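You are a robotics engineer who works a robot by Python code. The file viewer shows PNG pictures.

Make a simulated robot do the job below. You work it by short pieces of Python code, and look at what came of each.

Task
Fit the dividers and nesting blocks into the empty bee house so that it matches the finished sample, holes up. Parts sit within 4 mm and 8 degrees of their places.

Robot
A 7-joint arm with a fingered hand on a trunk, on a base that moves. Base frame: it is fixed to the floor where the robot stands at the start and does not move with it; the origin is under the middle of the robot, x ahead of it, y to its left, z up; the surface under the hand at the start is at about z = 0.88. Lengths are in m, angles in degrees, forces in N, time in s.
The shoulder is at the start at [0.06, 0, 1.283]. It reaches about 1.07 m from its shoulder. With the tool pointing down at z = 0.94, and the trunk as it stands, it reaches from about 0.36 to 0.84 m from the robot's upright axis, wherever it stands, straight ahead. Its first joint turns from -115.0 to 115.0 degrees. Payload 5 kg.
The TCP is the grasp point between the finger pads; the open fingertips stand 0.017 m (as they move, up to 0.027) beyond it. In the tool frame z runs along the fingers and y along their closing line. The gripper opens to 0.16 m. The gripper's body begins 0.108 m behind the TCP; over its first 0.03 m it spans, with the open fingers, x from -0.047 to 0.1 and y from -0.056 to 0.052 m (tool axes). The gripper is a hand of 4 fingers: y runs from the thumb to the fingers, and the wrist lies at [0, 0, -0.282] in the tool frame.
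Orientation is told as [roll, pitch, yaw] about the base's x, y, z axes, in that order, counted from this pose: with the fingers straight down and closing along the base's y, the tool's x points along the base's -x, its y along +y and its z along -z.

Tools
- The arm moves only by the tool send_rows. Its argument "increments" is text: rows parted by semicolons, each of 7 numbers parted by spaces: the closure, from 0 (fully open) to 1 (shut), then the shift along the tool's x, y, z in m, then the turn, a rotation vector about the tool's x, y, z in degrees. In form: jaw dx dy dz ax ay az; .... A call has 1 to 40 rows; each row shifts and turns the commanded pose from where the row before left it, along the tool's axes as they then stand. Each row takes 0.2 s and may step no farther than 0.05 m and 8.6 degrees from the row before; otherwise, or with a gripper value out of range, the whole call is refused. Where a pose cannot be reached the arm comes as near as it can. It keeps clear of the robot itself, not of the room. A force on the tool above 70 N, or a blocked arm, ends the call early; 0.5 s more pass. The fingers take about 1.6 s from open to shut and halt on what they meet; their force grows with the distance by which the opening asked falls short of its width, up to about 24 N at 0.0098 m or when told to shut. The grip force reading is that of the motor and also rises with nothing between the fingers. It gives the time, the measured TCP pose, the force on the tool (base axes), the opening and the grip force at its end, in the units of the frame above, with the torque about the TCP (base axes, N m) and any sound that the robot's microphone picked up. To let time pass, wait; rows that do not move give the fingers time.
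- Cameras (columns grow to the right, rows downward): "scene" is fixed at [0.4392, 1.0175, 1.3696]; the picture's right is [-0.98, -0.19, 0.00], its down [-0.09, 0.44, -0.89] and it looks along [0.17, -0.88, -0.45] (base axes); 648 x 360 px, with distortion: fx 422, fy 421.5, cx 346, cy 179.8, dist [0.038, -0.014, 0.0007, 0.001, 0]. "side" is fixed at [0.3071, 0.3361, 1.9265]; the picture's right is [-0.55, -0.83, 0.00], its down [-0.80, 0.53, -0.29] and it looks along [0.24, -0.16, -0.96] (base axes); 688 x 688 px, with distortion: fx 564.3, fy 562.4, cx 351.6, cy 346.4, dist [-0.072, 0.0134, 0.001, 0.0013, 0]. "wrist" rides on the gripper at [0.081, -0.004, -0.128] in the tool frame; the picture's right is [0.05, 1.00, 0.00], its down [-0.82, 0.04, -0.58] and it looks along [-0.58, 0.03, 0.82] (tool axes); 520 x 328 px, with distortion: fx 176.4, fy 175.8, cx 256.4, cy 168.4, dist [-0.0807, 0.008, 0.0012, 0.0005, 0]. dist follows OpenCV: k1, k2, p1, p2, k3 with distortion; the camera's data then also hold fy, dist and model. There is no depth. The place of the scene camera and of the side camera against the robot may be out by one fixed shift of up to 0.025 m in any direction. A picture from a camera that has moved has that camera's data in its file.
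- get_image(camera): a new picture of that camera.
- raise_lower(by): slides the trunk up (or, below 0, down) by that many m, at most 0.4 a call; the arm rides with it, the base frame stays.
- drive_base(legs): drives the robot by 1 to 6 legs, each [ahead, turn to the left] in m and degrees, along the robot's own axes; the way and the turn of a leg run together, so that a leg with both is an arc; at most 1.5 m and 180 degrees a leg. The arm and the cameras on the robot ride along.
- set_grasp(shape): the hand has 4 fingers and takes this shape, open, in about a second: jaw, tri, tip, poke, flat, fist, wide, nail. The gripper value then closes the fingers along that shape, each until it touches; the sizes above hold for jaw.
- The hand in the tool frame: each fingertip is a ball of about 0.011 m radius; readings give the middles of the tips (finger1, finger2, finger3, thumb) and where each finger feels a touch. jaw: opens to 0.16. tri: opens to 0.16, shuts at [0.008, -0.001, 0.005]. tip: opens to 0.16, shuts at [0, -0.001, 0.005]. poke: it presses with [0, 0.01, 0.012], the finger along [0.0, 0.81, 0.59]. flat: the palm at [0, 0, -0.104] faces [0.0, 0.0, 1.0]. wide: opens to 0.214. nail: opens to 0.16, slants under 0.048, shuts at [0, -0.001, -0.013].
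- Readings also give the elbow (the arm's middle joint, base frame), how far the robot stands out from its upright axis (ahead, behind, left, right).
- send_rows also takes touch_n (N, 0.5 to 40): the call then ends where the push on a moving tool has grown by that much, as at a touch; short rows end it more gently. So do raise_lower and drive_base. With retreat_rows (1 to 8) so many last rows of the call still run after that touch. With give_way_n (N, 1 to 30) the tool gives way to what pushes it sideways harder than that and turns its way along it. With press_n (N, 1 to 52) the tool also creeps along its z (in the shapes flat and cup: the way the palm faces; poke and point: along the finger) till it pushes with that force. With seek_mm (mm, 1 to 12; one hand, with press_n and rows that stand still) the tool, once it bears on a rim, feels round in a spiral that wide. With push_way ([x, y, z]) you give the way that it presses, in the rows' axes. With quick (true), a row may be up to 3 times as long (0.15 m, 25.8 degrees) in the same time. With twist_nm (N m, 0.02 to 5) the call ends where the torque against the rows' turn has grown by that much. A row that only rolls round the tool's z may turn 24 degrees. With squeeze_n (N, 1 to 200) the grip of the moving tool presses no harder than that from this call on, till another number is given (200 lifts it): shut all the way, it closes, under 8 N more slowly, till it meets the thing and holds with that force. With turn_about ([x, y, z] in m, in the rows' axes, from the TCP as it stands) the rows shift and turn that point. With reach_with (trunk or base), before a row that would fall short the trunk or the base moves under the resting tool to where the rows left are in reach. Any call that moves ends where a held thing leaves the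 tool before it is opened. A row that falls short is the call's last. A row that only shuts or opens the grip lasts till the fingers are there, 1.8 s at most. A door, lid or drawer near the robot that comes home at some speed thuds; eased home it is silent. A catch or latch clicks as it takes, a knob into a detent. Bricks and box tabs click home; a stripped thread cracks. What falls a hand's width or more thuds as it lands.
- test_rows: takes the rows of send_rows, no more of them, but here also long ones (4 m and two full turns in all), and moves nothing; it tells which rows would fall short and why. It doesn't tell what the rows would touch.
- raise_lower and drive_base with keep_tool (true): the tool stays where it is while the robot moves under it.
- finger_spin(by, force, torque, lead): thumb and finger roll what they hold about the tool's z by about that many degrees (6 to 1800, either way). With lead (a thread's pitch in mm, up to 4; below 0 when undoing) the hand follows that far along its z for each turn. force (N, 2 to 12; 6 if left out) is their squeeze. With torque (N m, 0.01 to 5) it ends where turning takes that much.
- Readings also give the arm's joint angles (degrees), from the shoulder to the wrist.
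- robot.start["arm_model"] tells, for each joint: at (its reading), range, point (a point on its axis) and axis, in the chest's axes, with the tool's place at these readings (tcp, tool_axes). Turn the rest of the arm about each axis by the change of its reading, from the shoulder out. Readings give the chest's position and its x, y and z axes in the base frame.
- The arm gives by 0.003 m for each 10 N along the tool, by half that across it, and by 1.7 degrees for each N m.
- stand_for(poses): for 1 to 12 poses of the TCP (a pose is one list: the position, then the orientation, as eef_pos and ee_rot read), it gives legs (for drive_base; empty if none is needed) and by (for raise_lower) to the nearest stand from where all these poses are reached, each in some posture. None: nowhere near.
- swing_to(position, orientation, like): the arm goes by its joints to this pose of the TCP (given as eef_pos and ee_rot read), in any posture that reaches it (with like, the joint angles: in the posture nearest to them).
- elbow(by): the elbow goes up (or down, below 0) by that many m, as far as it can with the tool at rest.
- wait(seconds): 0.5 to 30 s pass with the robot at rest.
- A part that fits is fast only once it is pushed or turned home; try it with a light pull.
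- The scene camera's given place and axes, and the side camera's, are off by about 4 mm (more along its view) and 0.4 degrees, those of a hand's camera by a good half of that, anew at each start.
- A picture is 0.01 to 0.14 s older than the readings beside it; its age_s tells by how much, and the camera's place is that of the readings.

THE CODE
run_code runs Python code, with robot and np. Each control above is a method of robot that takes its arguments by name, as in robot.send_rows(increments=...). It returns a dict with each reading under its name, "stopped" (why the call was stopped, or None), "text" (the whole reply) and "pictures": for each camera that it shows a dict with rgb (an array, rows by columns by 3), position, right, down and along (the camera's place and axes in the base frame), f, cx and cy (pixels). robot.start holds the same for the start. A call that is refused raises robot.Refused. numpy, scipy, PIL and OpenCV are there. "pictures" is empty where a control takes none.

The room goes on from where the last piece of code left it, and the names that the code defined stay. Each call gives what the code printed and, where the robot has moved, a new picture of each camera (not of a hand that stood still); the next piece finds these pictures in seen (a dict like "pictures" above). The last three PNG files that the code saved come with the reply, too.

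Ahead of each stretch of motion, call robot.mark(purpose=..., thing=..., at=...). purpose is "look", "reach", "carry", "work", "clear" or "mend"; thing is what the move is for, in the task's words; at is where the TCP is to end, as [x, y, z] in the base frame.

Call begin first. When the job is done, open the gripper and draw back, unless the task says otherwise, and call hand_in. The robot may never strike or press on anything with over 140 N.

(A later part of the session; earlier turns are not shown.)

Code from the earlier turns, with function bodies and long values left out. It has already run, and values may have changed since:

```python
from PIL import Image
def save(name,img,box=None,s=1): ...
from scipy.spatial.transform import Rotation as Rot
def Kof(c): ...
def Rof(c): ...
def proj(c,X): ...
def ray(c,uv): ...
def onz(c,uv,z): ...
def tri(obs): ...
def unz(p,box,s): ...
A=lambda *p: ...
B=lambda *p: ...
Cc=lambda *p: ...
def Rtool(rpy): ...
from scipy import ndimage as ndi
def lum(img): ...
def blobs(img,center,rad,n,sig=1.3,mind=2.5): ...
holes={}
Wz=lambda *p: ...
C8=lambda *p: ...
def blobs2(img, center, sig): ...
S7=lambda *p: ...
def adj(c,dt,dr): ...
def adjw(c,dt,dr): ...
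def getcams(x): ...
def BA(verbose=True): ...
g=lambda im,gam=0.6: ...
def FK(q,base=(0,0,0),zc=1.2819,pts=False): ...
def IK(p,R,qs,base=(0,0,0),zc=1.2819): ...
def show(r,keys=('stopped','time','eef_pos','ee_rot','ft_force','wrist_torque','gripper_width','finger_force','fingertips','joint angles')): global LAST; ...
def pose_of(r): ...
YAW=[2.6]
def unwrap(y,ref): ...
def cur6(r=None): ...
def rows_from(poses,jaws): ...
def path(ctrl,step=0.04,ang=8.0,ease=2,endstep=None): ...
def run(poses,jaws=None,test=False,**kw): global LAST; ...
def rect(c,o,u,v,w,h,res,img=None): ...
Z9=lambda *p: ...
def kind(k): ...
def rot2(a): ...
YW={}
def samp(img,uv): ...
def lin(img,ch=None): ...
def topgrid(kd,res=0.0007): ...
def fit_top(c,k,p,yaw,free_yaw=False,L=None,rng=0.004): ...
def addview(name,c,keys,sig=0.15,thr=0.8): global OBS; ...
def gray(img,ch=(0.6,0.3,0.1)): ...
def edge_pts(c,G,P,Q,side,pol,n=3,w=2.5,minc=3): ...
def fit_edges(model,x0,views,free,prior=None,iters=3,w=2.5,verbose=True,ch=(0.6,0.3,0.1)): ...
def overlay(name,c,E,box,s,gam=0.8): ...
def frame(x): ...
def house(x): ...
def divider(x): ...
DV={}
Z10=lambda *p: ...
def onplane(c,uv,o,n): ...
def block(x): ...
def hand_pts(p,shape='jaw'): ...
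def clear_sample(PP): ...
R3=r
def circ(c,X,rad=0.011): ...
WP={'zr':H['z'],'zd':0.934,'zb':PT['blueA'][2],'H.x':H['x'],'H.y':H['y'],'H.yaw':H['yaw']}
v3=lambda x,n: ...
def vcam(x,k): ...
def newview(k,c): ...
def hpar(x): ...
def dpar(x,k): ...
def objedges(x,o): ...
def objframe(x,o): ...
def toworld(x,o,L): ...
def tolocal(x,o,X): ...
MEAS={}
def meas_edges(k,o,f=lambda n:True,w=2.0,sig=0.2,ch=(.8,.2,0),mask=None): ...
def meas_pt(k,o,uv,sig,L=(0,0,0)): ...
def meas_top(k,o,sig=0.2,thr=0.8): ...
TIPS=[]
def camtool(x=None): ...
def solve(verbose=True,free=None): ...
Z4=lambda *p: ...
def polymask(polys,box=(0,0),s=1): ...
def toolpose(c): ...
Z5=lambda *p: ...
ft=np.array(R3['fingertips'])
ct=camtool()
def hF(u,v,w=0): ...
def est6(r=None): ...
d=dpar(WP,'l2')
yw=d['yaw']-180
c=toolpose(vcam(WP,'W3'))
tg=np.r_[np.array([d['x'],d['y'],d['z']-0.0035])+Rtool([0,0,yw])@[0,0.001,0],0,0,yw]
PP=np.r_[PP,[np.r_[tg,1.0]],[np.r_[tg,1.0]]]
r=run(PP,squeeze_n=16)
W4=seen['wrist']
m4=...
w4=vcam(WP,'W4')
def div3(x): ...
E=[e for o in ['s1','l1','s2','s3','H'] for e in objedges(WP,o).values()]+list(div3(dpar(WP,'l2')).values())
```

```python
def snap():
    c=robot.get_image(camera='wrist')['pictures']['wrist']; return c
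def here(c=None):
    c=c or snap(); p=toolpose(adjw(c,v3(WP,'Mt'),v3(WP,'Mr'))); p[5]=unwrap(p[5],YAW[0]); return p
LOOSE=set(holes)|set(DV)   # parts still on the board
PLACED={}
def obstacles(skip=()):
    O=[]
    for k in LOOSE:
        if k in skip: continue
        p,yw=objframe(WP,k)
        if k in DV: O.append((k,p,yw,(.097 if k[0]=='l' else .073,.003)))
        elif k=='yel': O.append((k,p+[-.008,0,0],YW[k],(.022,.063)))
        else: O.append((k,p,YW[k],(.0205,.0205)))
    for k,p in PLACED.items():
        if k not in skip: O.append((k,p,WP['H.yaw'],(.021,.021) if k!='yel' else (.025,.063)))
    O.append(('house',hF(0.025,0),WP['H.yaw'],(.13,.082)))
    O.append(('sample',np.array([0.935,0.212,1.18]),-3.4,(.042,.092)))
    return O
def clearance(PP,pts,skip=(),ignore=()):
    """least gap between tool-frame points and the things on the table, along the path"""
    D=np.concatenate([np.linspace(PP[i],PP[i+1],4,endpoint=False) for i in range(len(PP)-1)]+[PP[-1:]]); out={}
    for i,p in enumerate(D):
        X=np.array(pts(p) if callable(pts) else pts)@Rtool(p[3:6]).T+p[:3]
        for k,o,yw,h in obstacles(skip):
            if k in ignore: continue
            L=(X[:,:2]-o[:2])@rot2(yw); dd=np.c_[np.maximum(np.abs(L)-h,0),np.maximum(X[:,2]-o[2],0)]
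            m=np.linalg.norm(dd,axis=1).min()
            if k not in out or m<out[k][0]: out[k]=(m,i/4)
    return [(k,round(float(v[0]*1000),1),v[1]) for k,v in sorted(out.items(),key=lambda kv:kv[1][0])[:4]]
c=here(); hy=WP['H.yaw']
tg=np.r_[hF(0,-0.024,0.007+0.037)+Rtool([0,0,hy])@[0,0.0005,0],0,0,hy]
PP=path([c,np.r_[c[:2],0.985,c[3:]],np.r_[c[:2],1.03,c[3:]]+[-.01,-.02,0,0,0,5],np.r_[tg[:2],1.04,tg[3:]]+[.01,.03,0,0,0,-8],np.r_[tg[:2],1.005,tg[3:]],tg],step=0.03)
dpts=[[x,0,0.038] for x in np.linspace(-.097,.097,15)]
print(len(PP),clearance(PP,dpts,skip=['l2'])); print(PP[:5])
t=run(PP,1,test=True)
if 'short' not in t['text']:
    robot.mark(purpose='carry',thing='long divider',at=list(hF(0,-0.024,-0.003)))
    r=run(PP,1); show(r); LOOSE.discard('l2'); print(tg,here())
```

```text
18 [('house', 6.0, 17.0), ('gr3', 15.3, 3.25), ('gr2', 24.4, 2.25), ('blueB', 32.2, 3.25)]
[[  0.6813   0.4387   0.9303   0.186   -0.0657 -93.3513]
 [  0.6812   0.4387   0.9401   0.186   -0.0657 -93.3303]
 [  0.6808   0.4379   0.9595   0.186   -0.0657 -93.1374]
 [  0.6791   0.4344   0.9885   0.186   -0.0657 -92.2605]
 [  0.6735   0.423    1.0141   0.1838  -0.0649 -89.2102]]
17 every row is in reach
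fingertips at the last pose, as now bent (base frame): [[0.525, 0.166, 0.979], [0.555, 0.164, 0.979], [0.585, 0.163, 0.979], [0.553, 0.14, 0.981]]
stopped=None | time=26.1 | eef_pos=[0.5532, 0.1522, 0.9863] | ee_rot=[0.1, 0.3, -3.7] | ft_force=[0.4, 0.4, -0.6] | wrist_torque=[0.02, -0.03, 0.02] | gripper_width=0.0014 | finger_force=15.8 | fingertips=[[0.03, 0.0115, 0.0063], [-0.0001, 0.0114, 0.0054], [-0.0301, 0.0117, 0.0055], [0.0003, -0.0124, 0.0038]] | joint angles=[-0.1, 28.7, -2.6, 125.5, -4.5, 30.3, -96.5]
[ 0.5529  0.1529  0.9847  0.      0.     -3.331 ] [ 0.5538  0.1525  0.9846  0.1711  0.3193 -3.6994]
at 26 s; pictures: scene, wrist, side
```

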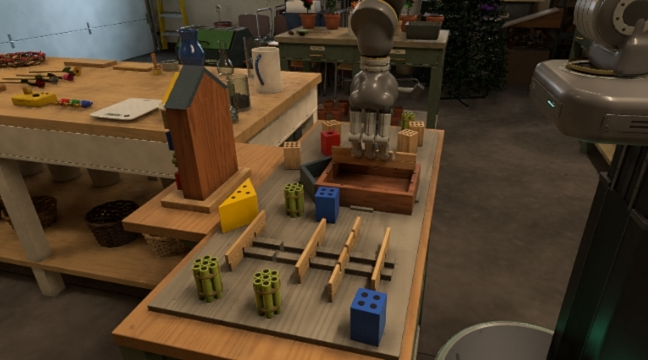

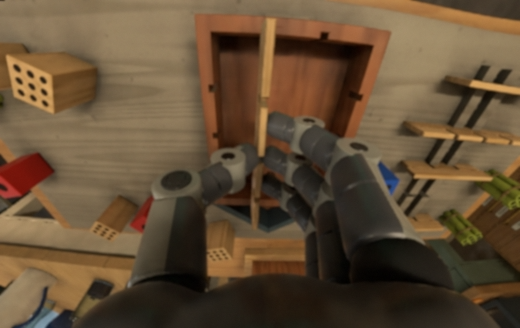

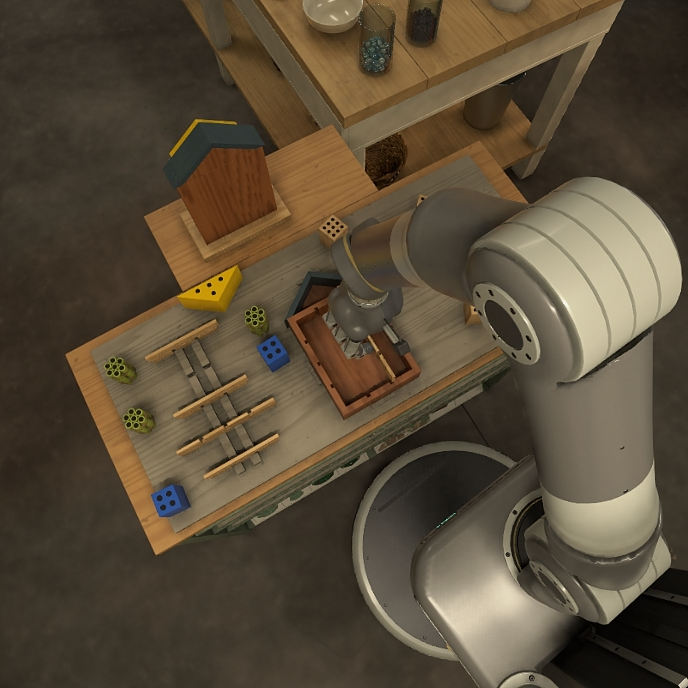

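```python
W5=seen['wrist']; R5=r; C5=seen['scene']; S5=seen['side']
newview('W5',W5)
mJ=m4|polymask([[(262,14),(280,14),(264,232),(248,232)]])
for it in range(2):
    meas_edges('W5','H',mask=mJ,w=3.0 if it==0 else 1.5,sig=0.3,ch=(1,-.6,0))
    print([(k,meas_top('W5',k,0.3)) for k in ['tan3','tan2','tan1']])
    solve(it==1,free=[k for k in WP if k.startswith('W5')] if it==0 else None)
w5=vcam(WP,'W5'); print(toolpose(w5))
def fixed(k,pic): c=vcam(WP,k); c['rgb']=pic['rgb']; return c
T=toolpose(w5)
d0=dict(x=T[0],y=T[1]-.0005,z=T[2]+.003,yaw=T[5],l=.097,t=.006,w=.007,roll=0,pitch=0)
E=list(objedges(WP,'H').values())+list(div3(d0).values())
overlay('a.png',w5,E,(170,0,410,250),5.5)
overlay('b.png',fixed('C',C5),E,(310,130,430,215),11)
overlay('c.png',fixed('S',S5),E,(320,300,430,420),10)
```

```text
[('tan3', (array([0.3, 1.1]), np.float64(0.97))), ('tan2', (array([-1.8,  1.5]), np.float64(0.81))), ('tan1', (array([-1.5, -0.1]), np.float64(0.68)))]
[('tan3', (array([0.1, 0.1]), np.float64(0.97))), ('tan2', (array([-0.7,  0.2]), np.float64(0.81))), ('tan1', (array([-0.2, -0.3]), np.float64(0.68)))]
cost 129.6 434
{'zr': (0.9405, 0.001), 'zd': (0.9324, 0.001), 'zb': (0.9548, 0.0009), 'H.x': (0.5544, 0.0005), 'H.y': (0.1763, 0.0005), 'H.yaw': (-3.3343, 0.0842)}
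sh [-0.9  9.  -3.7] St [-1.9 -0.6  2.7] Ct [ 1.8  1.3 -3.1] Mt [-4.4 -0.  -1.9] W0_t [ 0.3 -0.   0.2] W1_t [-0.6  0.2  0.5] W3_t [-0.3 -0.9 -0.2] W4_t [ 0.2 -0.6 -0.4] W5_t [-0.2  0.1  0.5] Sr [ 0.05  0.05 -0.05] Cr [ 0.3  -0.1   0.17] Mr [ 0.05  0.3  -0.09] W0_r [-0.02 -0.08 -0.03] W1_r [0.06 0.02 0.04] W3_r [ 0.01  0.01 -0.  ] W4_r [ 0.02 -0.05  0.01] W5_r [-0.02 -0.01  0.01] 
rms px {'C': 0.13, 'W0': 0.29, 'S': 0.12, 'W1': 0.19, 'W3': 0.37, 'W4': 0.5, 'W5': 0.29}
[ 0.5536  0.1526  0.9851  0.1483  0.3034 -3.6866]
at 26 s; pictures: a.png, b.png, c.png
```

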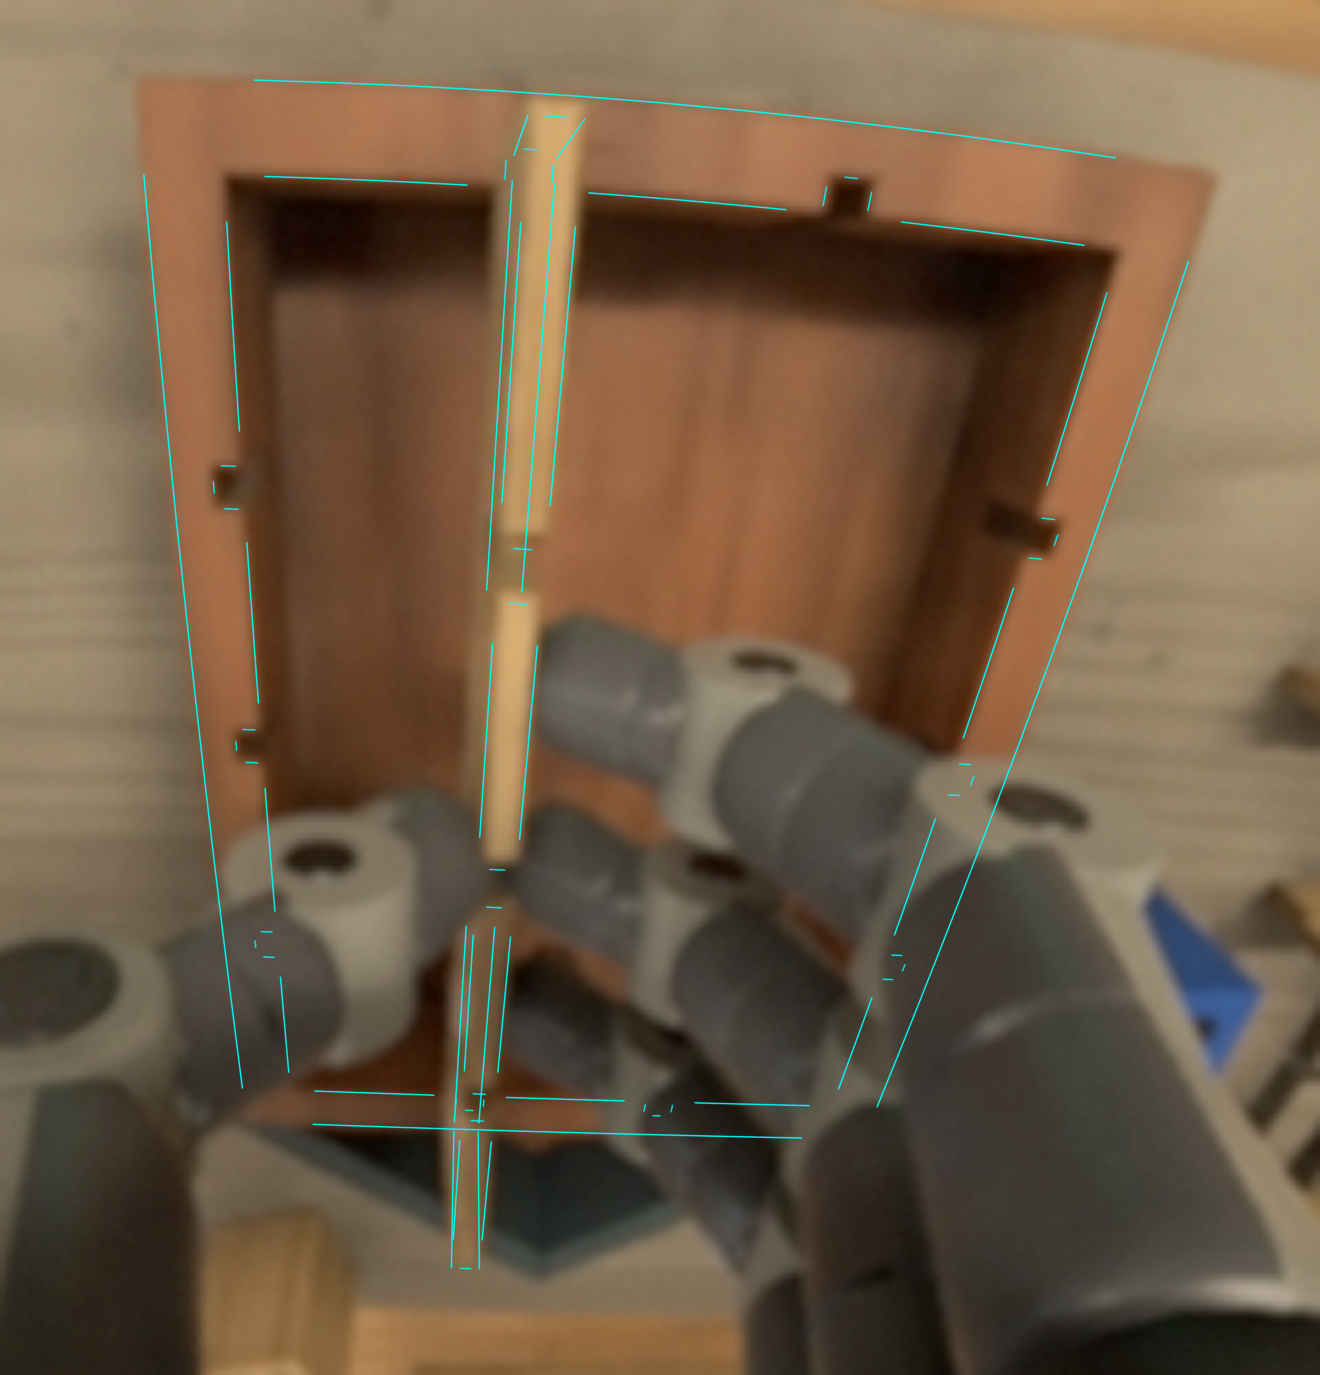

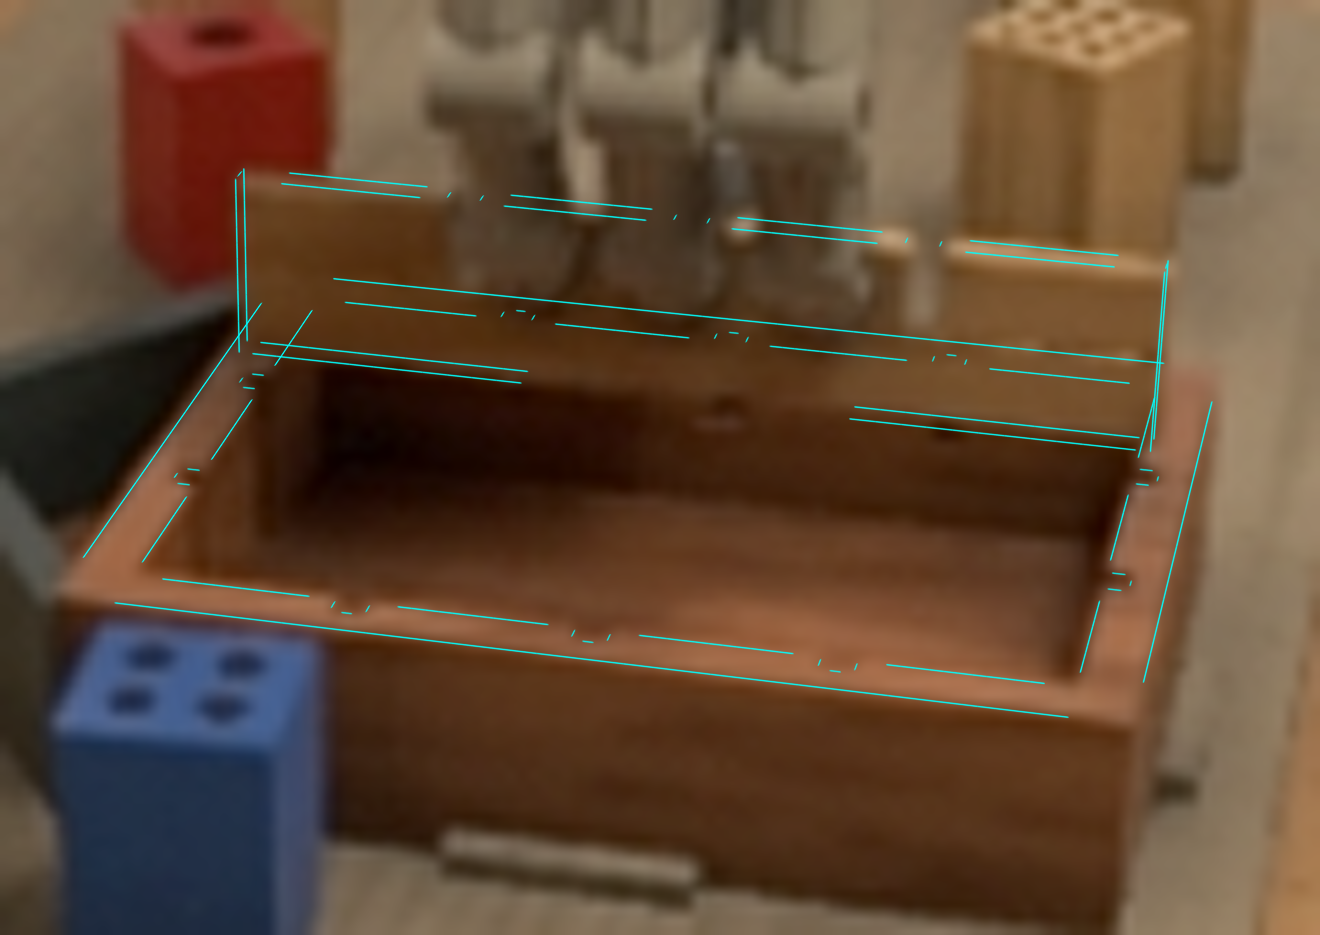

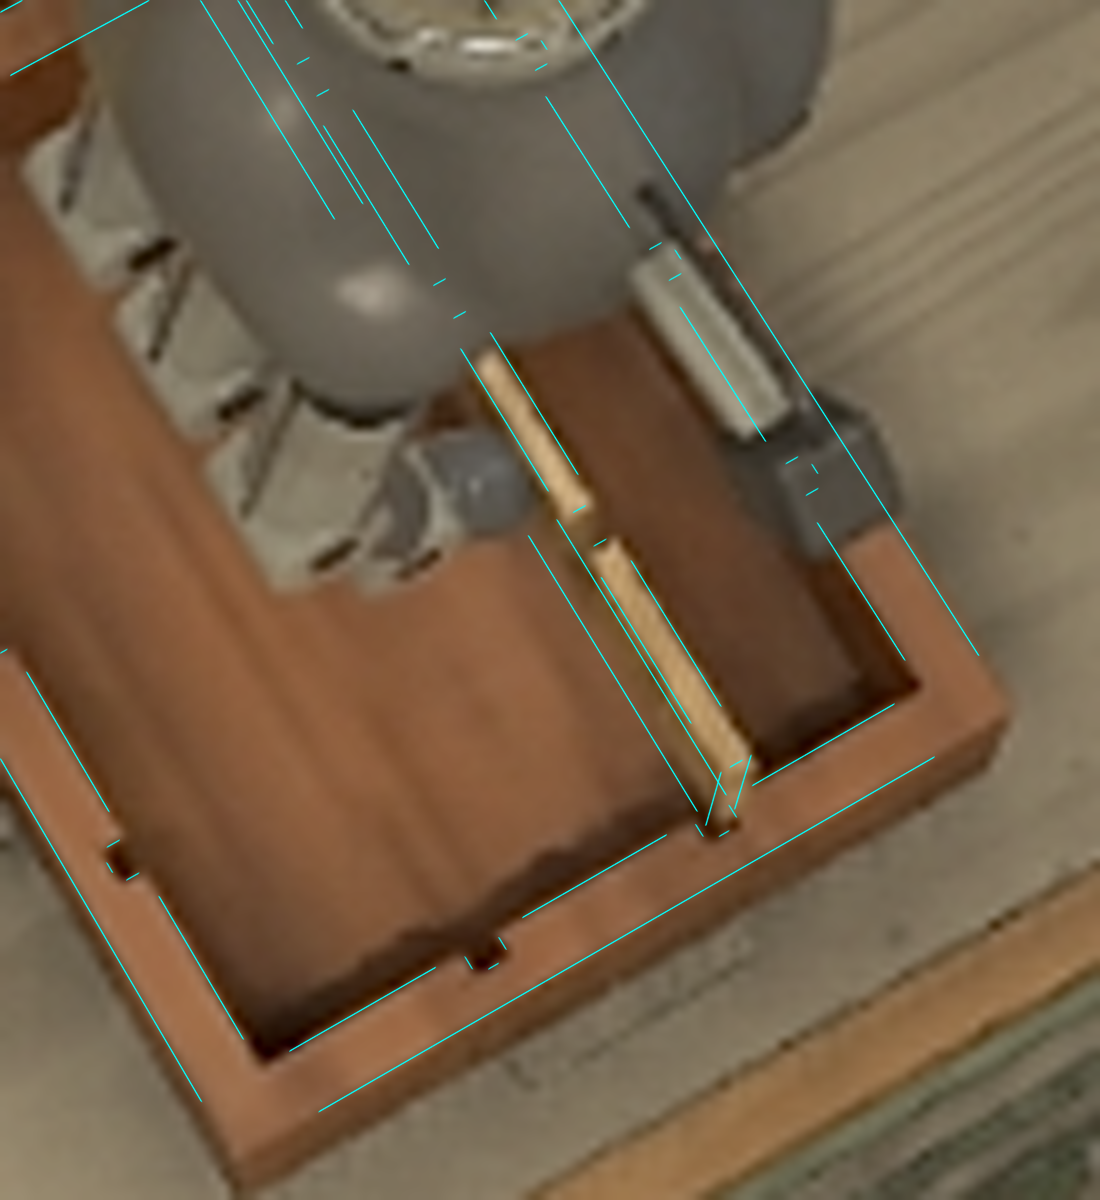

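```python
def gray(img,ch=(0.6,0.3,0.1),gam=None):
    gam=gam or (GW if img.shape[0]==328 else 1.0)
    f=255*(img/255.)**gam*(2.0**(gam-1))
    return ndi.spline_filter(f@np.array(ch,float),3)
for GW in (1.0,1.6,2.2):
    print(GW)
    fit_edges(divider,dpar(WP,'l2'),[(vcam(WP,'W3'),lambda n:n[:3]!='top' or n[-1] in '23')],['x','y','yaw','t','w','l'],w=2)
    fit_edges(divider,dpar(WP,'s2'),[(vcam(WP,'W3'),lambda n:n=='endP' or (n[:3]=='top' and n[-1] in '23'))],['x','yaw','t','l'],w=2)
    fit_edges(house,hpar(WP),[(w5,lambda n:n in('inL0','inR0','inR1','inN0','inN2','outN') or n[2:4] in('L0','R0','R1','N1'))],['x','y','yaw','b','t','w','s'],w=2,ch=(1,-.6,0))
```

```text
1.0
x=0.6811(0.0003) y=0.4396(0.0001) yaw=87.0300(0.2845) t=0.0063(0.0002) w=0.0072(0.0002) l=0.0970(0.0002) n 12 rms px 0.18
x=0.6188(0.0002) yaw=86.5872(0.3389) t=0.0065(0.0002) l=0.0729(0.0002) n 5 rms px 0.03
x=0.5542(0.0001) y=0.1764(0.0001) yaw=-3.3009(0.0640) b=0.0691(0.0001) t=0.0118(0.0001) w=0.0063(0.0002) s=0.0049(0.0001) n 21 rms px 0.16
1.6
x=0.6810(0.0004) y=0.4396(0.0001) yaw=87.0210(0.3790) t=0.0058(0.0003) w=0.0076(0.0002) l=0.0968(0.0001) n 12 rms px 0.15
x=0.6188(0.0002) yaw=86.6209(0.3341) t=0.0061(0.0002) l=0.0729(0.0002) n 5 rms px 0.02
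x=0.5541(0.0001) y=0.1764(0.0001) yaw=-3.2701(0.0571) b=0.0693(0.0001) t=0.0115(0.0001) w=0.0067(0.0002) s=0.0049(0.0001) n 21 rms px 0.15
2.2
x=0.6810(0.0005) y=0.4396(0.0001) yaw=87.0434(0.4669) t=0.0054(0.0003) w=0.0080(0.0002) l=0.0967(0.0002) n 12 rms px 0.17
x=0.6188(0.0002) yaw=86.6159(0.3298) t=0.0058(0.0002) l=0.0728(0.0002) n 5 rms px 0.00
x=0.5541(0.0001) y=0.1765(0.0001) yaw=-3.2406(0.0640) b=0.0695(0.0001) t=0.0113(0.0001) w=0.0071(0.0002) s=0.0050(0.0001) n 21 rms px 0.17
at 26 s; pictures: none, as the robot has not moved
```

```python
GW=1.4
def Rdiv(x): return frame(x)[1]@Rot.from_euler('xy',[x.get('roll',0),x.get('pitch',0)],degrees=True).as_matrix()
def corners_in_house(x,u0=None):
    Rr=Rdiv(x); o=np.array([x['x'],x['y'],x['z']]); l=x['l']
    return tolocal(WP,'H',np.array([o+Rr@[s*l,0,w] for w in(-.04,-.02,0) for s in(1,-1)]))*1000
d0.update(roll=-3,x=d0['x']-.001)
vw=[(w5,lambda n:n in('topP0','topP1','topM0','topM1','topP3','botBM','botAM','endM','slotM0','slotP0','slotM1')),
    (fixed('C',C5),lambda n:n in('botAP','botBP','vendP','vendbP')),
    (fixed('S',S5),lambda n:n in('topP0','topM0','topM1','botBP','slotM0','slotP0'))]
d1=fit_edges(div3,d0,vw,['x','y','z','yaw','roll','pitch'],w=2.5,verbose=2,ch=(-.2,1,0))
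print(corners_in_house(d1))
E=list(objedges(WP,'H').values())+[e for n,e in div3(d1).items() if n not in('botAP','botBP')]
overlay('a.png',w5,E,(220,0,320,245),6)
save('b.png',g(W5['rgb'],.7),(220,0,320,245),6)
im=np.hstack([np.array(Image.open(f)) for f in('a.png','b.png')]); Image.fromarray(im).save('a.png')
overlay('b.png',fixed('C',C5),div3(d1),(320,135,425,185),12)
```

```text
x=0.5523(0.0001) y=0.1523(0.0001) z=0.9878(0.0003) yaw=-3.7245(0.0865) roll=-3.3613(0.2854) pitch=0.3933(0.3057) n 21 rms px 0.40
  view 0 {'topP0': [-0.41], 'topP1': [-0.56], 'topP3': [-0.07], 'slotP0': [-0.15], 'topM0': [-0.14], 'topM1': [-0.79], 'endM': [0.01], 'slotM0': [-1.1], 'slotM1': [-0.07], 'botAM': [0.0], 'botBM': [-0.11]}
  view 1 {'botAP': [-0.03], 'botBP': [-0.45], 'vendP': [-0.55], 'vendbP': [-0.14]}
  view 2 {'topP0': [-0.11], 'slotP0': [-0.35], 'topM0': [-0.19], 'topM1': [-0.45], 'slotM0': [-0.05], 'botBP': [-0.2]}
[[ 96.0292 -27.0971   6.6777]
 [-97.9617 -25.776    8.0094]
 [ 96.1743 -25.9255  26.6428]
 [-97.8167 -24.6043  27.9745]
 [ 96.3193 -24.7538  46.6079]
 [-97.6716 -23.4326  47.9397]]
at 26 s; pictures: a.png, b.png
```

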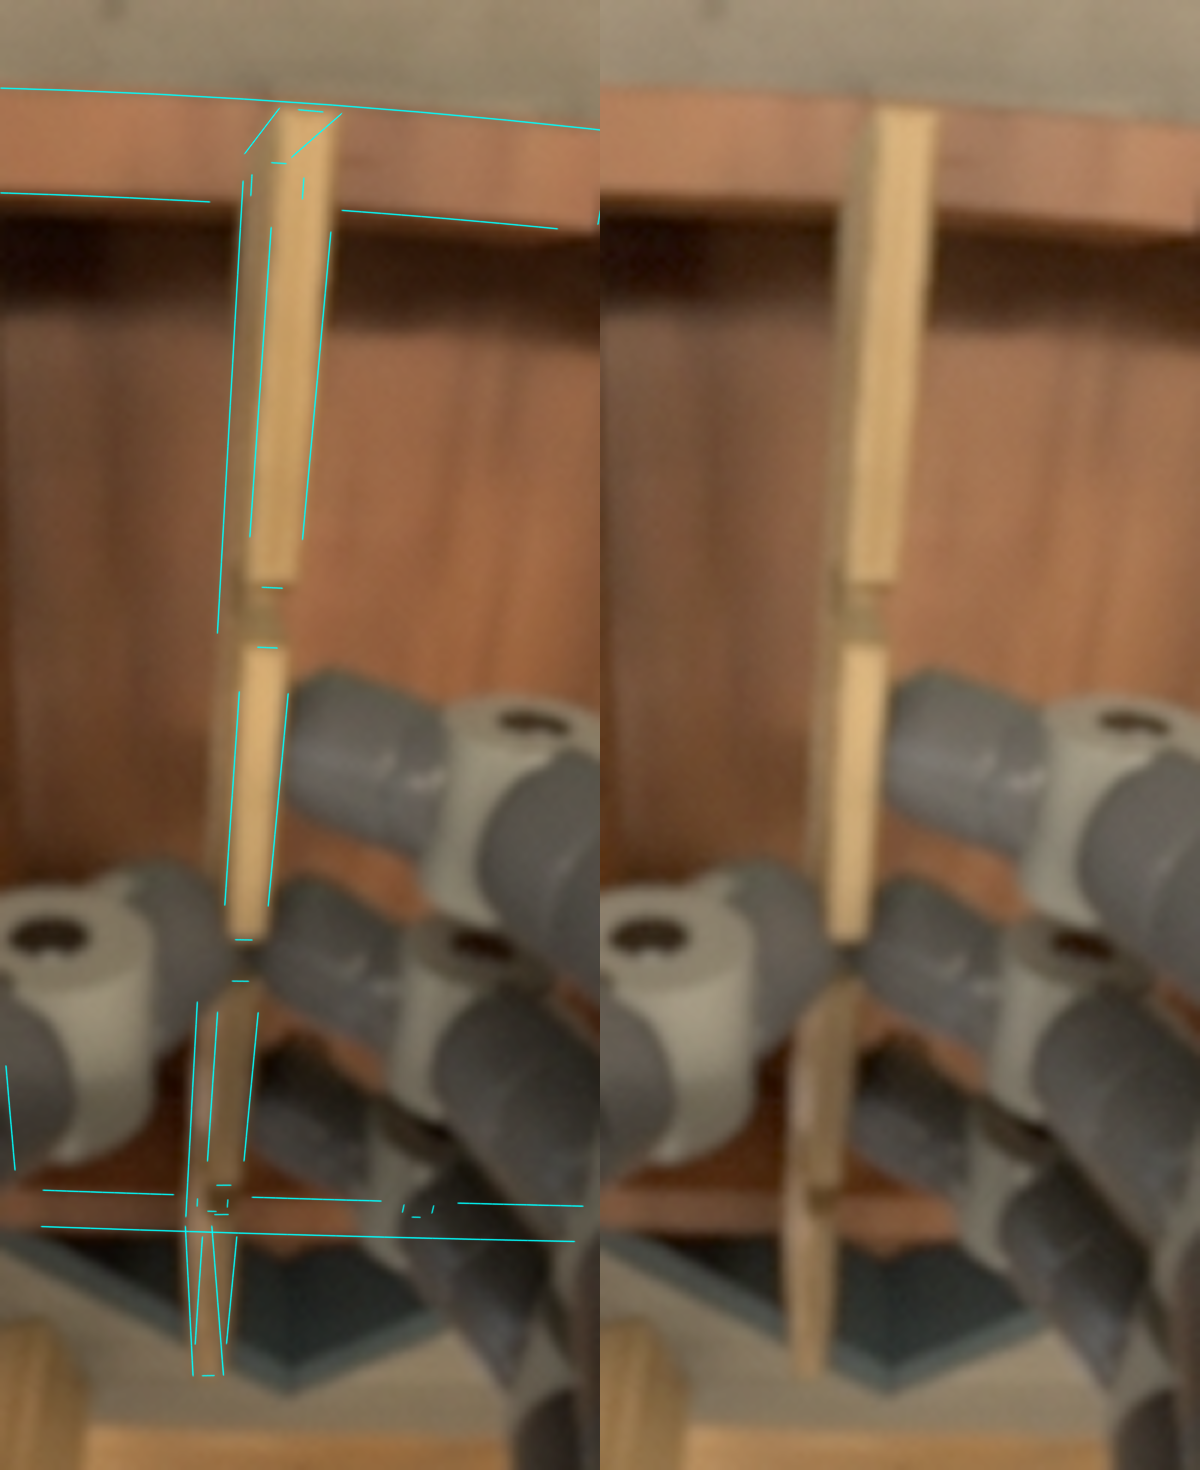

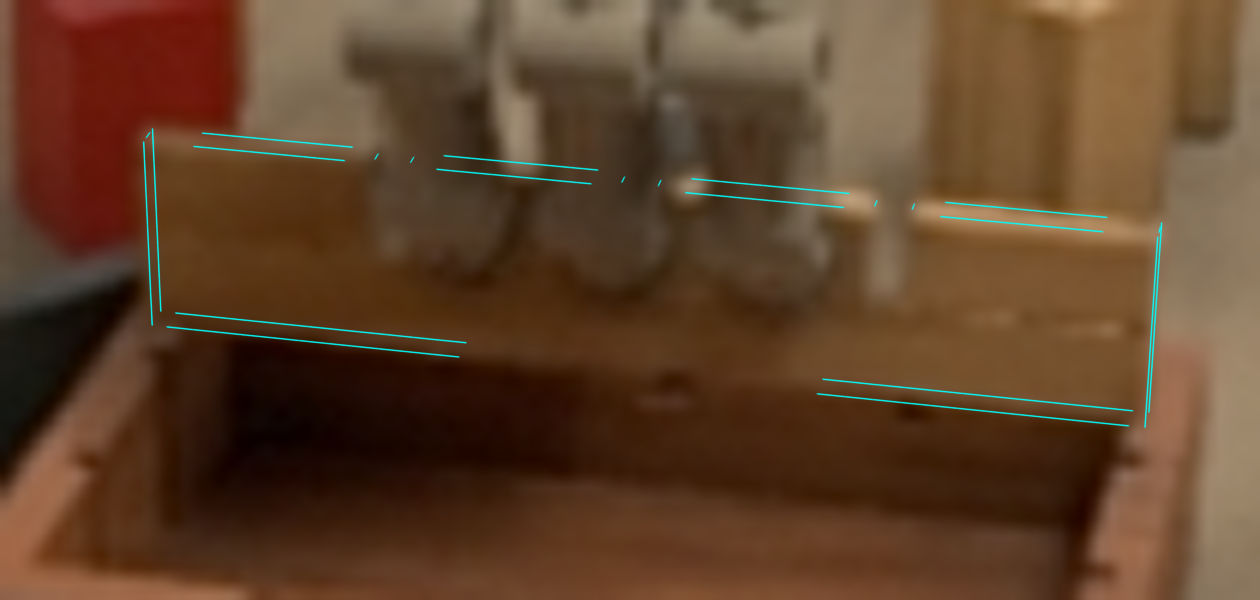

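```python
def T44(p,R): T=np.eye(4); T[:3,:3]=R; T[:3,3]=p; return T
def Ttool(p): return T44(p[:3],Rtool(p[3:6]))
def p6(T,ref=None):
    e=Rot.from_matrix(T[:3,:3]@np.diag([-1,1,-1.])).as_euler('xyz',degrees=True); e[2]=unwrap(e[2],YAW[0] if ref is None else ref); return np.r_[T[:3,3],e]
def Tobj(x): return T44([x['x'],x['y'],x['z']],Rdiv(x))
def xobj(T,base):
    e=Rot.from_matrix(T[:3,:3]).as_euler('xyz',degrees=True)
    return dict(base,x=T[0,3],y=T[1,3],z=T[2,3],roll=e[0],pitch=e[1],yaw=e[2])
def Thouse(u,v,w,yaw=0): return T44(hF(u,v,w),Rot.from_euler('z',WP['H.yaw']+yaw,degrees=True).as_matrix())
c=toolpose(w5); GR=np.linalg.inv(Ttool(c))@Tobj(d1); print(GR)
tg=p6(Thouse(0,-.024,.040+.0025)@np.linalg.inv(GR)); print(c,tg)
PP=np.array([c,c+(tg-c)*.5,tg])
r=run(PP,1); show(r)
def viewfit(k,c,mask,ch=(1,-.6,0),f=lambda n:True,w=2.5):
    newview(k,c)
    for it in range(2):
        meas_edges(k,'H',f,mask=mask,w=w if it==0 else 1.5,sig=0.3,ch=ch)
        solve(False,free=[q for q in WP if q.startswith(k+'_')])
    print(k,'dt',(v3(WP,k+'_t')*1000).round(1),'dr',np.degrees(v3(WP,k+'_r')).round(2),'n',len(MEAS[(k,'H')][0]))
    return vcam(WP,k)
def pics(): return {k:robot.get_image(camera=k)['pictures'][k] for k in('wrist','scene','side')}
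Q=pics(); w6=viewfit('W6',Q['wrist'],mJ); c=toolpose(w6); print(c)
dd=xobj(Ttool(c)@GR,d1); print(corners_in_house(dd)[:2])
vw=[(w6,vw[0][1]),(fixed('C',Q['scene']),vw[1][1]),(fixed('S',Q['side']),vw[2][1])]
d2=fit_edges(div3,dd,vw,['x','y','z','yaw','roll','pitch'],w=2,verbose=2,ch=(-.2,1,0)); print(corners_in_house(d2))
overlay('a.png',w6,list(objedges(WP,'H').values())+[e for n,e in div3(d2).items() if n not in('botAP','botBP')],(220,0,320,245),6)
save('b.png',g(Q['wrist']['rgb'],.7),(220,0,320,245),6)
Image.fromarray(np.hstack([np.array(Image.open(f)) for f in('a.png','b.png')])).save('a.png')
save('b.png',g(Q['side']['rgb'],.7),(350,330,425,410),12)
```

```text
[[-1.     -0.0006 -0.0016  0.0013]
 [-0.0007  0.9981  0.0612 -0.0004]
 [ 0.0016  0.0612 -0.9981 -0.0027]
 [ 0.      0.      0.      1.    ]]
[ 0.5536  0.1526  0.9851  0.1483  0.3034 -3.6866] [ 0.5543  0.1528  0.9804  3.5093 -0.092  -3.3017]
stopped=None | time=27.5 | eef_pos=[0.5537, 0.1517, 0.9804] | ee_rot=[3.2, -0.1, -2.9] | ft_force=[0.1, -0.2, 0.3] | wrist_torque=[-0.02, 0.02, -0.03] | gripper_width=0.0014 | finger_force=16.2 | fingertips=[[0.03, 0.0115, 0.0063], [-0.0001, 0.0114, 0.0054], [-0.0301, 0.0117, 0.0055], [0.0003, -0.0124, 0.0038]] | joint angles=[5.6, 29.4, 1.4, 125.8, -1.1, 28.7, -101.7]
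W6 dt [0.3 1.1 0.2] dr [ 0.04 -0.03  0.01] n 21
[ 0.5544  0.1529  0.9793  3.3085 -0.1193 -2.9044]
[[ 97.0695 -23.2967   1.4558]
 [-96.9258 -24.6409   1.3627]]
x=0.5530(0.0001) y=0.1525(0.0001) z=0.9822(0.0004) yaw=-2.9565(0.0908) roll=-0.1731(0.2759) pitch=-0.1050(0.3874) n 21 rms px 0.40
  view 0 {'topP0': [-0.41], 'topP1': [-0.54], 'topP3': [-0.06], 'slotP0': [-0.19], 'topM0': [-0.14], 'topM1': [-0.71], 'endM': [-0.03], 'slotM0': [-1.06], 'slotM1': [-0.25], 'botAM': [-0.02], 'botBM': [-0.09]}
  view 1 {'botAP': [-0.16], 'botBP': [-0.58], 'vendP': [-0.66], 'vendbP': [0.19]}
  view 2 {'topP0': [-0.04], 'slotP0': [-0.3], 'topM0': [-0.16], 'topM1': [-0.31], 'slotM0': [0.3], 'botBP': [-0.15]}
[[ 97.0699 -23.3179   1.8054]
 [-96.9255 -24.597    1.4497]
 [ 97.0329 -23.2578  21.8053]
 [-96.9626 -24.5368  21.4496]
 [ 96.9958 -23.1976  41.8052]
 [-96.9997 -24.4766  41.4495]]
at 28 s; pictures: scene, wrist, side, a.png, b.png
```

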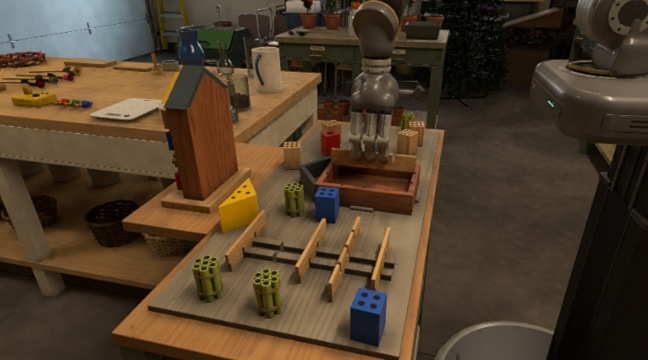

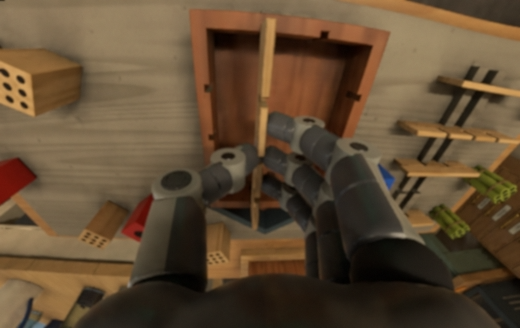

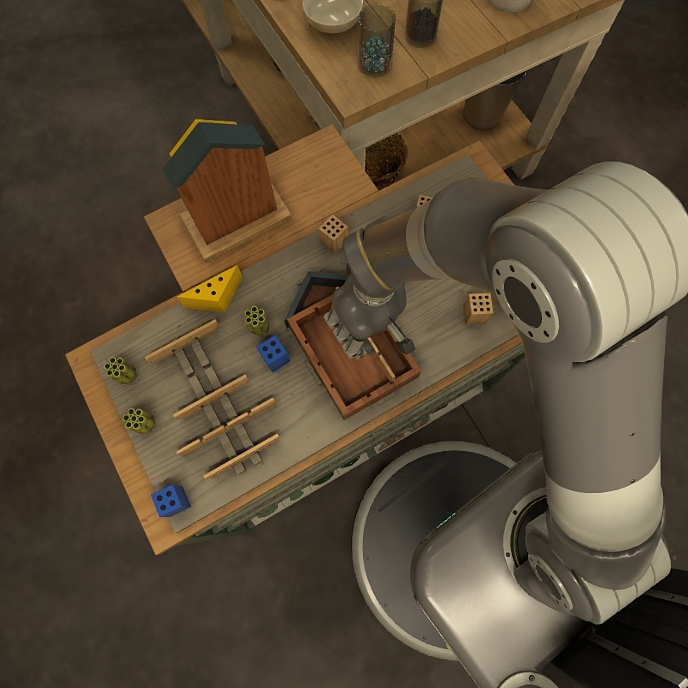

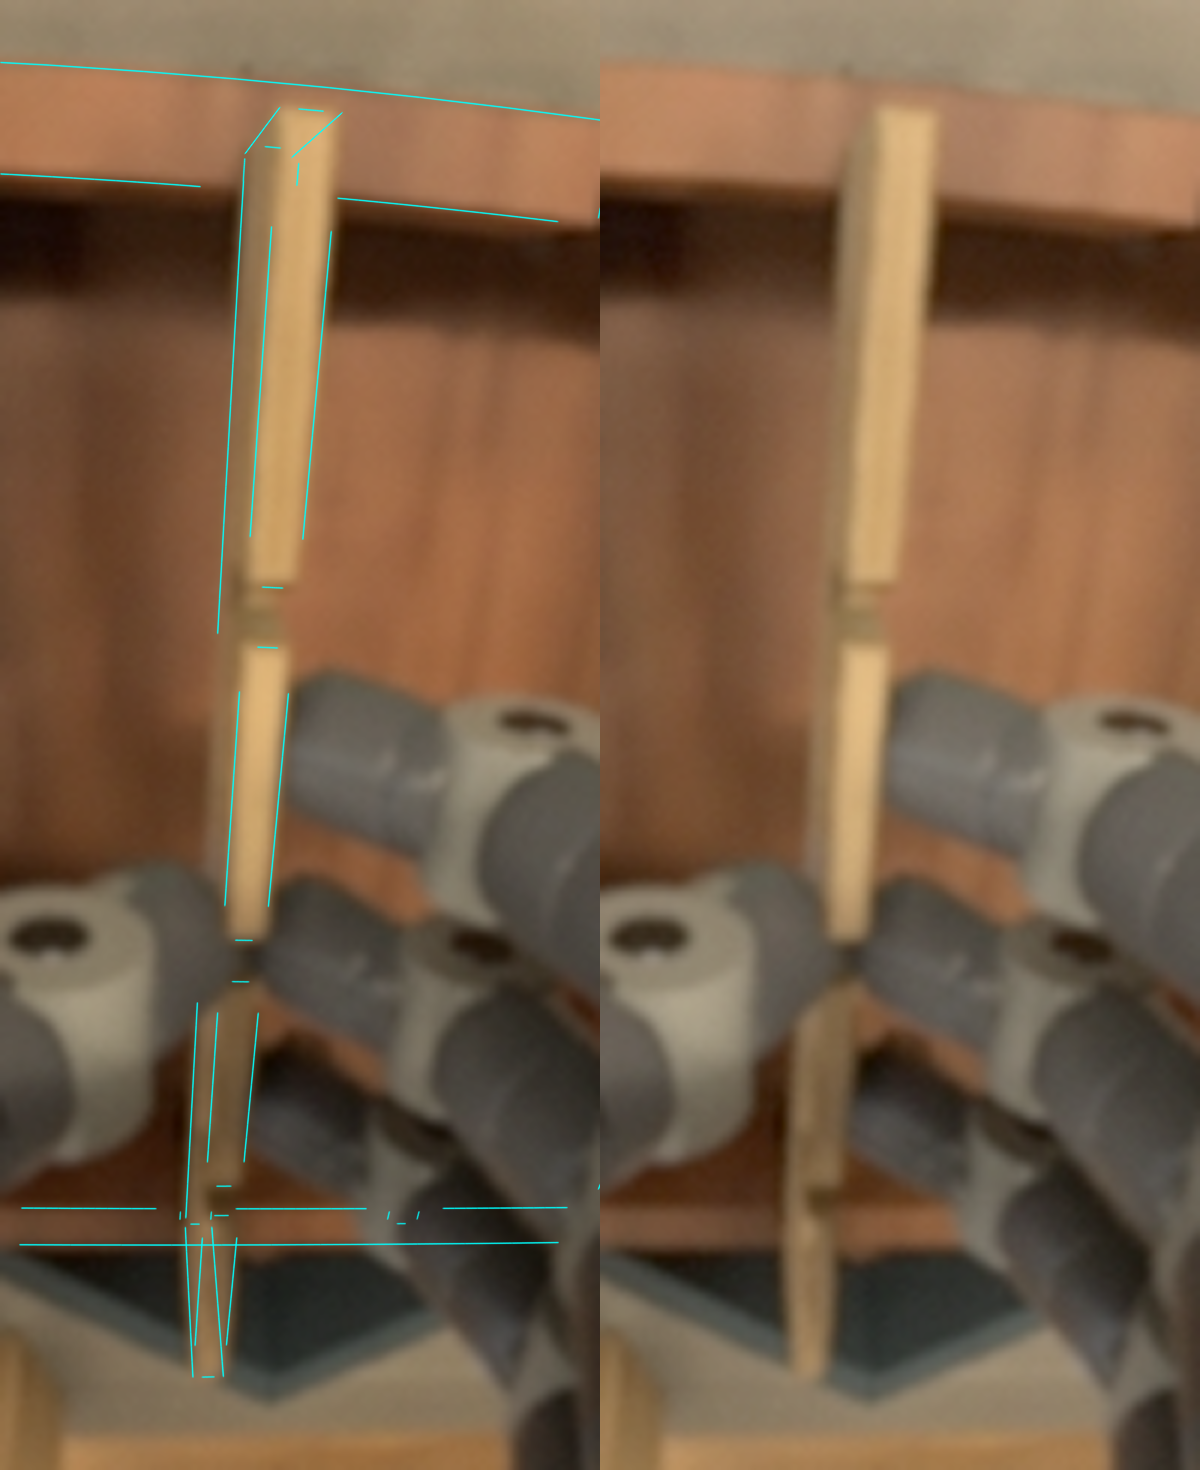

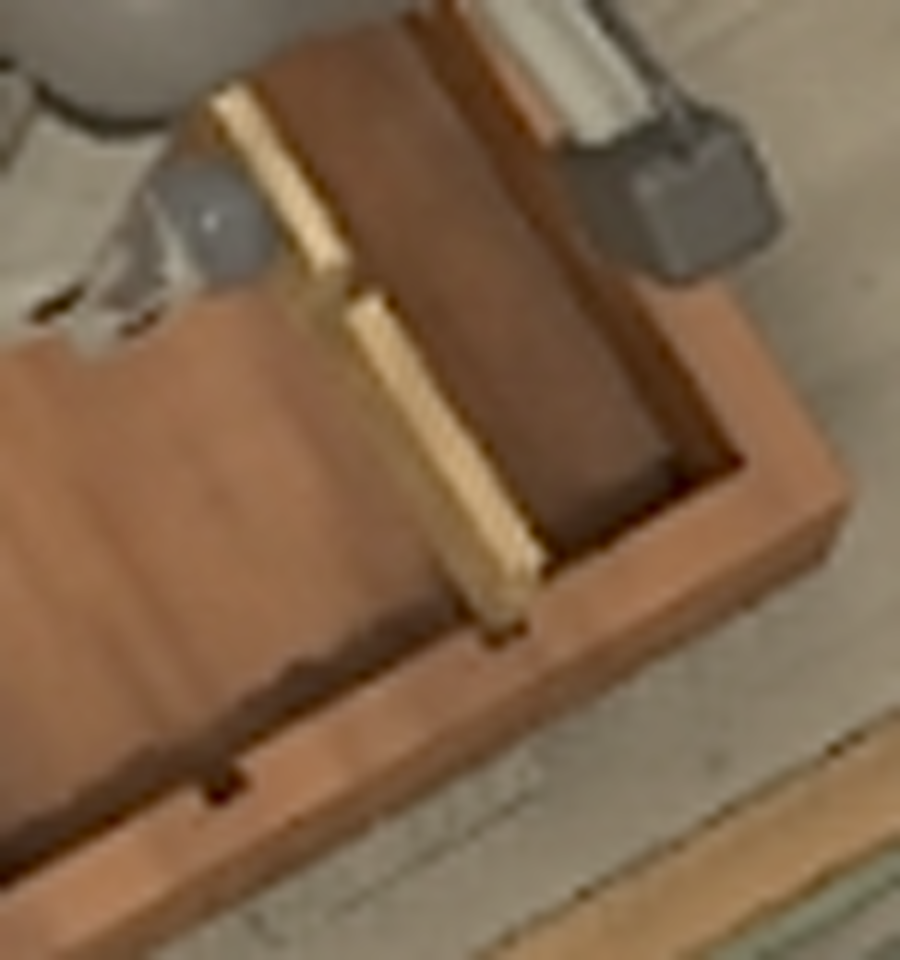

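```python
GR=np.linalg.inv(Ttool(c))@Tobj(d2)
def seq(c,Tfun,ws):
    return np.array([c]+[p6(Tfun(w)) for w in ws])
ws=np.r_[.0412,.0408,.040,.039,.038,.0365,np.arange(.033,.004,-.0045),.0035,.002,.001,0,-.001,-.002]
PP=seq(c,lambda w: Thouse(0,-.024,w)@np.linalg.inv(GR),ws)
r=run(PP,1,touch_n=4); show(r); c=here(); print(c); print(corners_in_house(xobj(Ttool(c)@GR,d2)))
```

```text
stopped=stopped in row 19: the force on the tool changed by as much as was asked; the commanded pose now lies on the row's line, as far along as the tool got | time=32.0 | eef_pos=[0.5555, 0.1515, 0.9378] | ee_rot=[3.3, -0.1, -3.5] | ft_force=[-0.9, -0.5, 1.7] | wrist_torque=[-0.01, 0.0, -0.01] | gripper_width=0.0014 | finger_force=15.8 | fingertips=[[0.03, 0.0115, 0.0063], [-0.0004, 0.0114, 0.0056], [-0.0301, 0.0117, 0.0055], [0.0003, -0.0124, 0.0038]] | joint angles=[6.2, 35.3, 2.1, 125.0, 0.5, 22.6, -100.0]
[ 0.5544  0.1524  0.9367  3.4039 -0.0289 -3.449 ]
[[ 97.0632 -24.6877 -40.9315]
 [-96.936  -24.1227 -40.9805]
 [ 97.0582 -24.6605 -20.9315]
 [-96.941  -24.0956 -20.9805]
 [ 97.0532 -24.6334  -0.9315]
 [-96.946  -24.0684  -0.9806]]
at 32 s; pictures: scene, wrist, side
```

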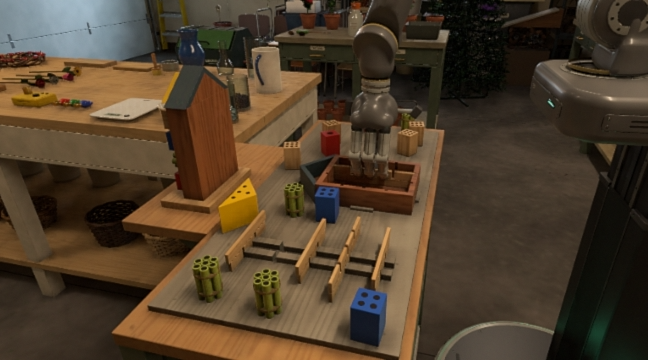

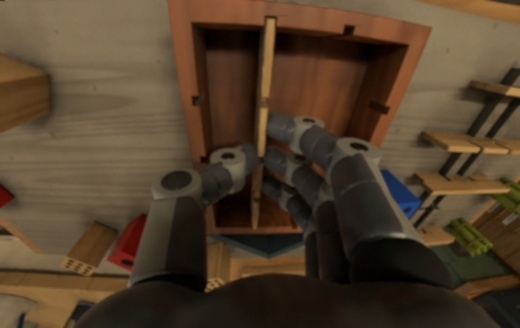

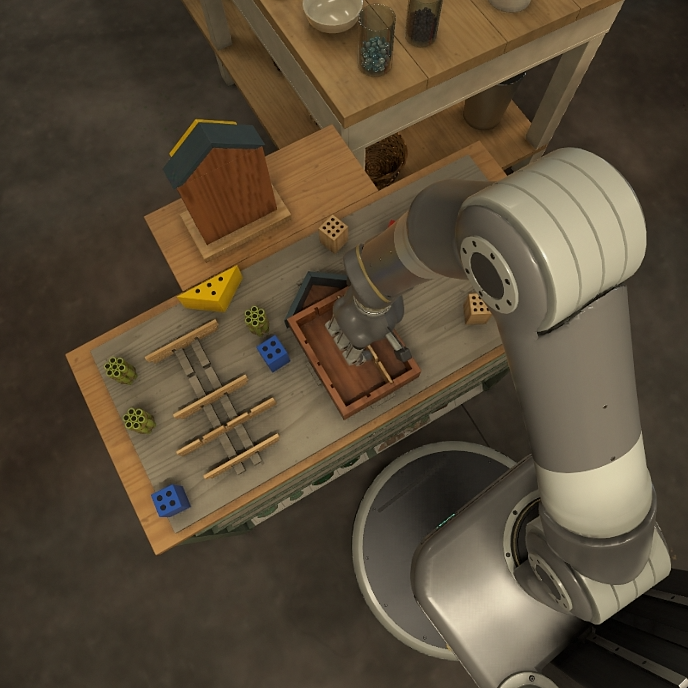

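```python
GL=GR.copy(); GL[:3,3]=[0,-.0004,-.0030]; GL[:3,:3]=Rot.from_euler('x',-3.45,degrees=True).as_matrix()@np.diag([-1,1,-1.]); print(GL)
def quant(PP):
    PP=PP.copy(); j=PP[:,6]; fin=j[-1]; cur=j[0]
    for i in range(1,len(j)):
        if abs(j[i]-cur)>=0.022 and (abs(j[i]-fin)>=0.022 or j[i]==fin): cur=j[i]
        elif abs(j[i]-fin)<0.022 and abs(cur-fin)>=0.022: cur=fin
        j[i]=cur
    return PP
def up(p,dz,j=None,d=(0,0),dy=0):
    q=np.array(p[:6],float); q[2]+=dz; q[:2]+=d; q[5]+=dy
    return q if j is None else np.r_[q,j]
def atz(p,z,j=None,d=(0,0),dy=0): return up(p,z-p[2],j,d,dy)
def fingerpts(p,xs=(-.03,0,.03)):
    w=0.08*(1-p[6])+0.012
    return [[x,s*(w+dy),z] for x in xs for s in(1,-1) for dy,z in((0,.017),(.008,.014),(.028,-.004))]
d=dpar(WP,'l1'); d['yaw']-=180
tg=p6(Tobj(d)@np.linalg.inv(GL),-90); c=here(); print(tg)
rel=np.array([up(c,0,1),up(c,0,.9),up(c,0,.9)])
PP=path([up(c,0,.9),up(c,.03,.9),atz(c,1.005,.9,(0,.02),-6),atz(tg,1.01,.86,(0,-.03),8),up(tg,.04,.86),up(tg,0,.86)],step=.035)
PP=quant(PP); print(len(PP),clearance(PP[3:-3],fingerpts,skip=['l1']))
robot.mark(purpose='clear',thing='long divider',at=list(up(c,.03)[:3]))
r=run(rel); show(r,('stopped','gripper_width','ft_force'))
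robot.mark(purpose='reach',thing='second long divider',at=list(tg[:3]))
r=run(np.r_[PP,[up(tg,0,1)],[up(tg,0,1)]]); show(r); print(r.get('touch')); print(here())
```

```text
[[-1.      0.      0.      0.    ]
 [ 0.      0.9982 -0.0602 -0.0004]
 [ 0.     -0.0602 -0.9982 -0.003 ]
 [ 0.      0.      0.      1.    ]]
[  0.5569   0.4467   0.9294  -3.45     0.     -93.4342]
17 [('house', 36.0, 0.0), ('blueB', 37.3, 5.0), ('s2', 51.9, 10.0), ('s1', 55.1, 10.0)]
stopped=None | gripper_width=0.0151 | ft_force=[-0.5, -0.9, -0.5]
stopped=None | time=38.5 | eef_pos=[0.5569, 0.4455, 0.9325] | ee_rot=[-3.2, 0.2, -93.3] | ft_force=[1.7, 0.0, 0.3] | wrist_torque=[-0.02, -0.02, -0.03] | gripper_width=0.0026 | finger_force=16.3 | fingertips=[[0.0297, 0.0131, 0.0064], [0.0004, 0.0122, 0.0067], [-0.0299, 0.012, 0.0058], [0.0003, -0.0118, 0.0036]] | joint angles=[-46.1, 46.3, -18.9, 104.9, 16.5, 41.9, 4.6]
[[0.0296, 0.0043, 0.0072], [-0.002, 0.0042, 0.0066], [-0.0302, 0.0039, 0.0077], [-0.0016, -0.0026, 0.0028]]
[  0.5569   0.4476   0.9309  -3.1794   0.2025 -93.3516]
at 39 s; pictures: scene, wrist, side
```

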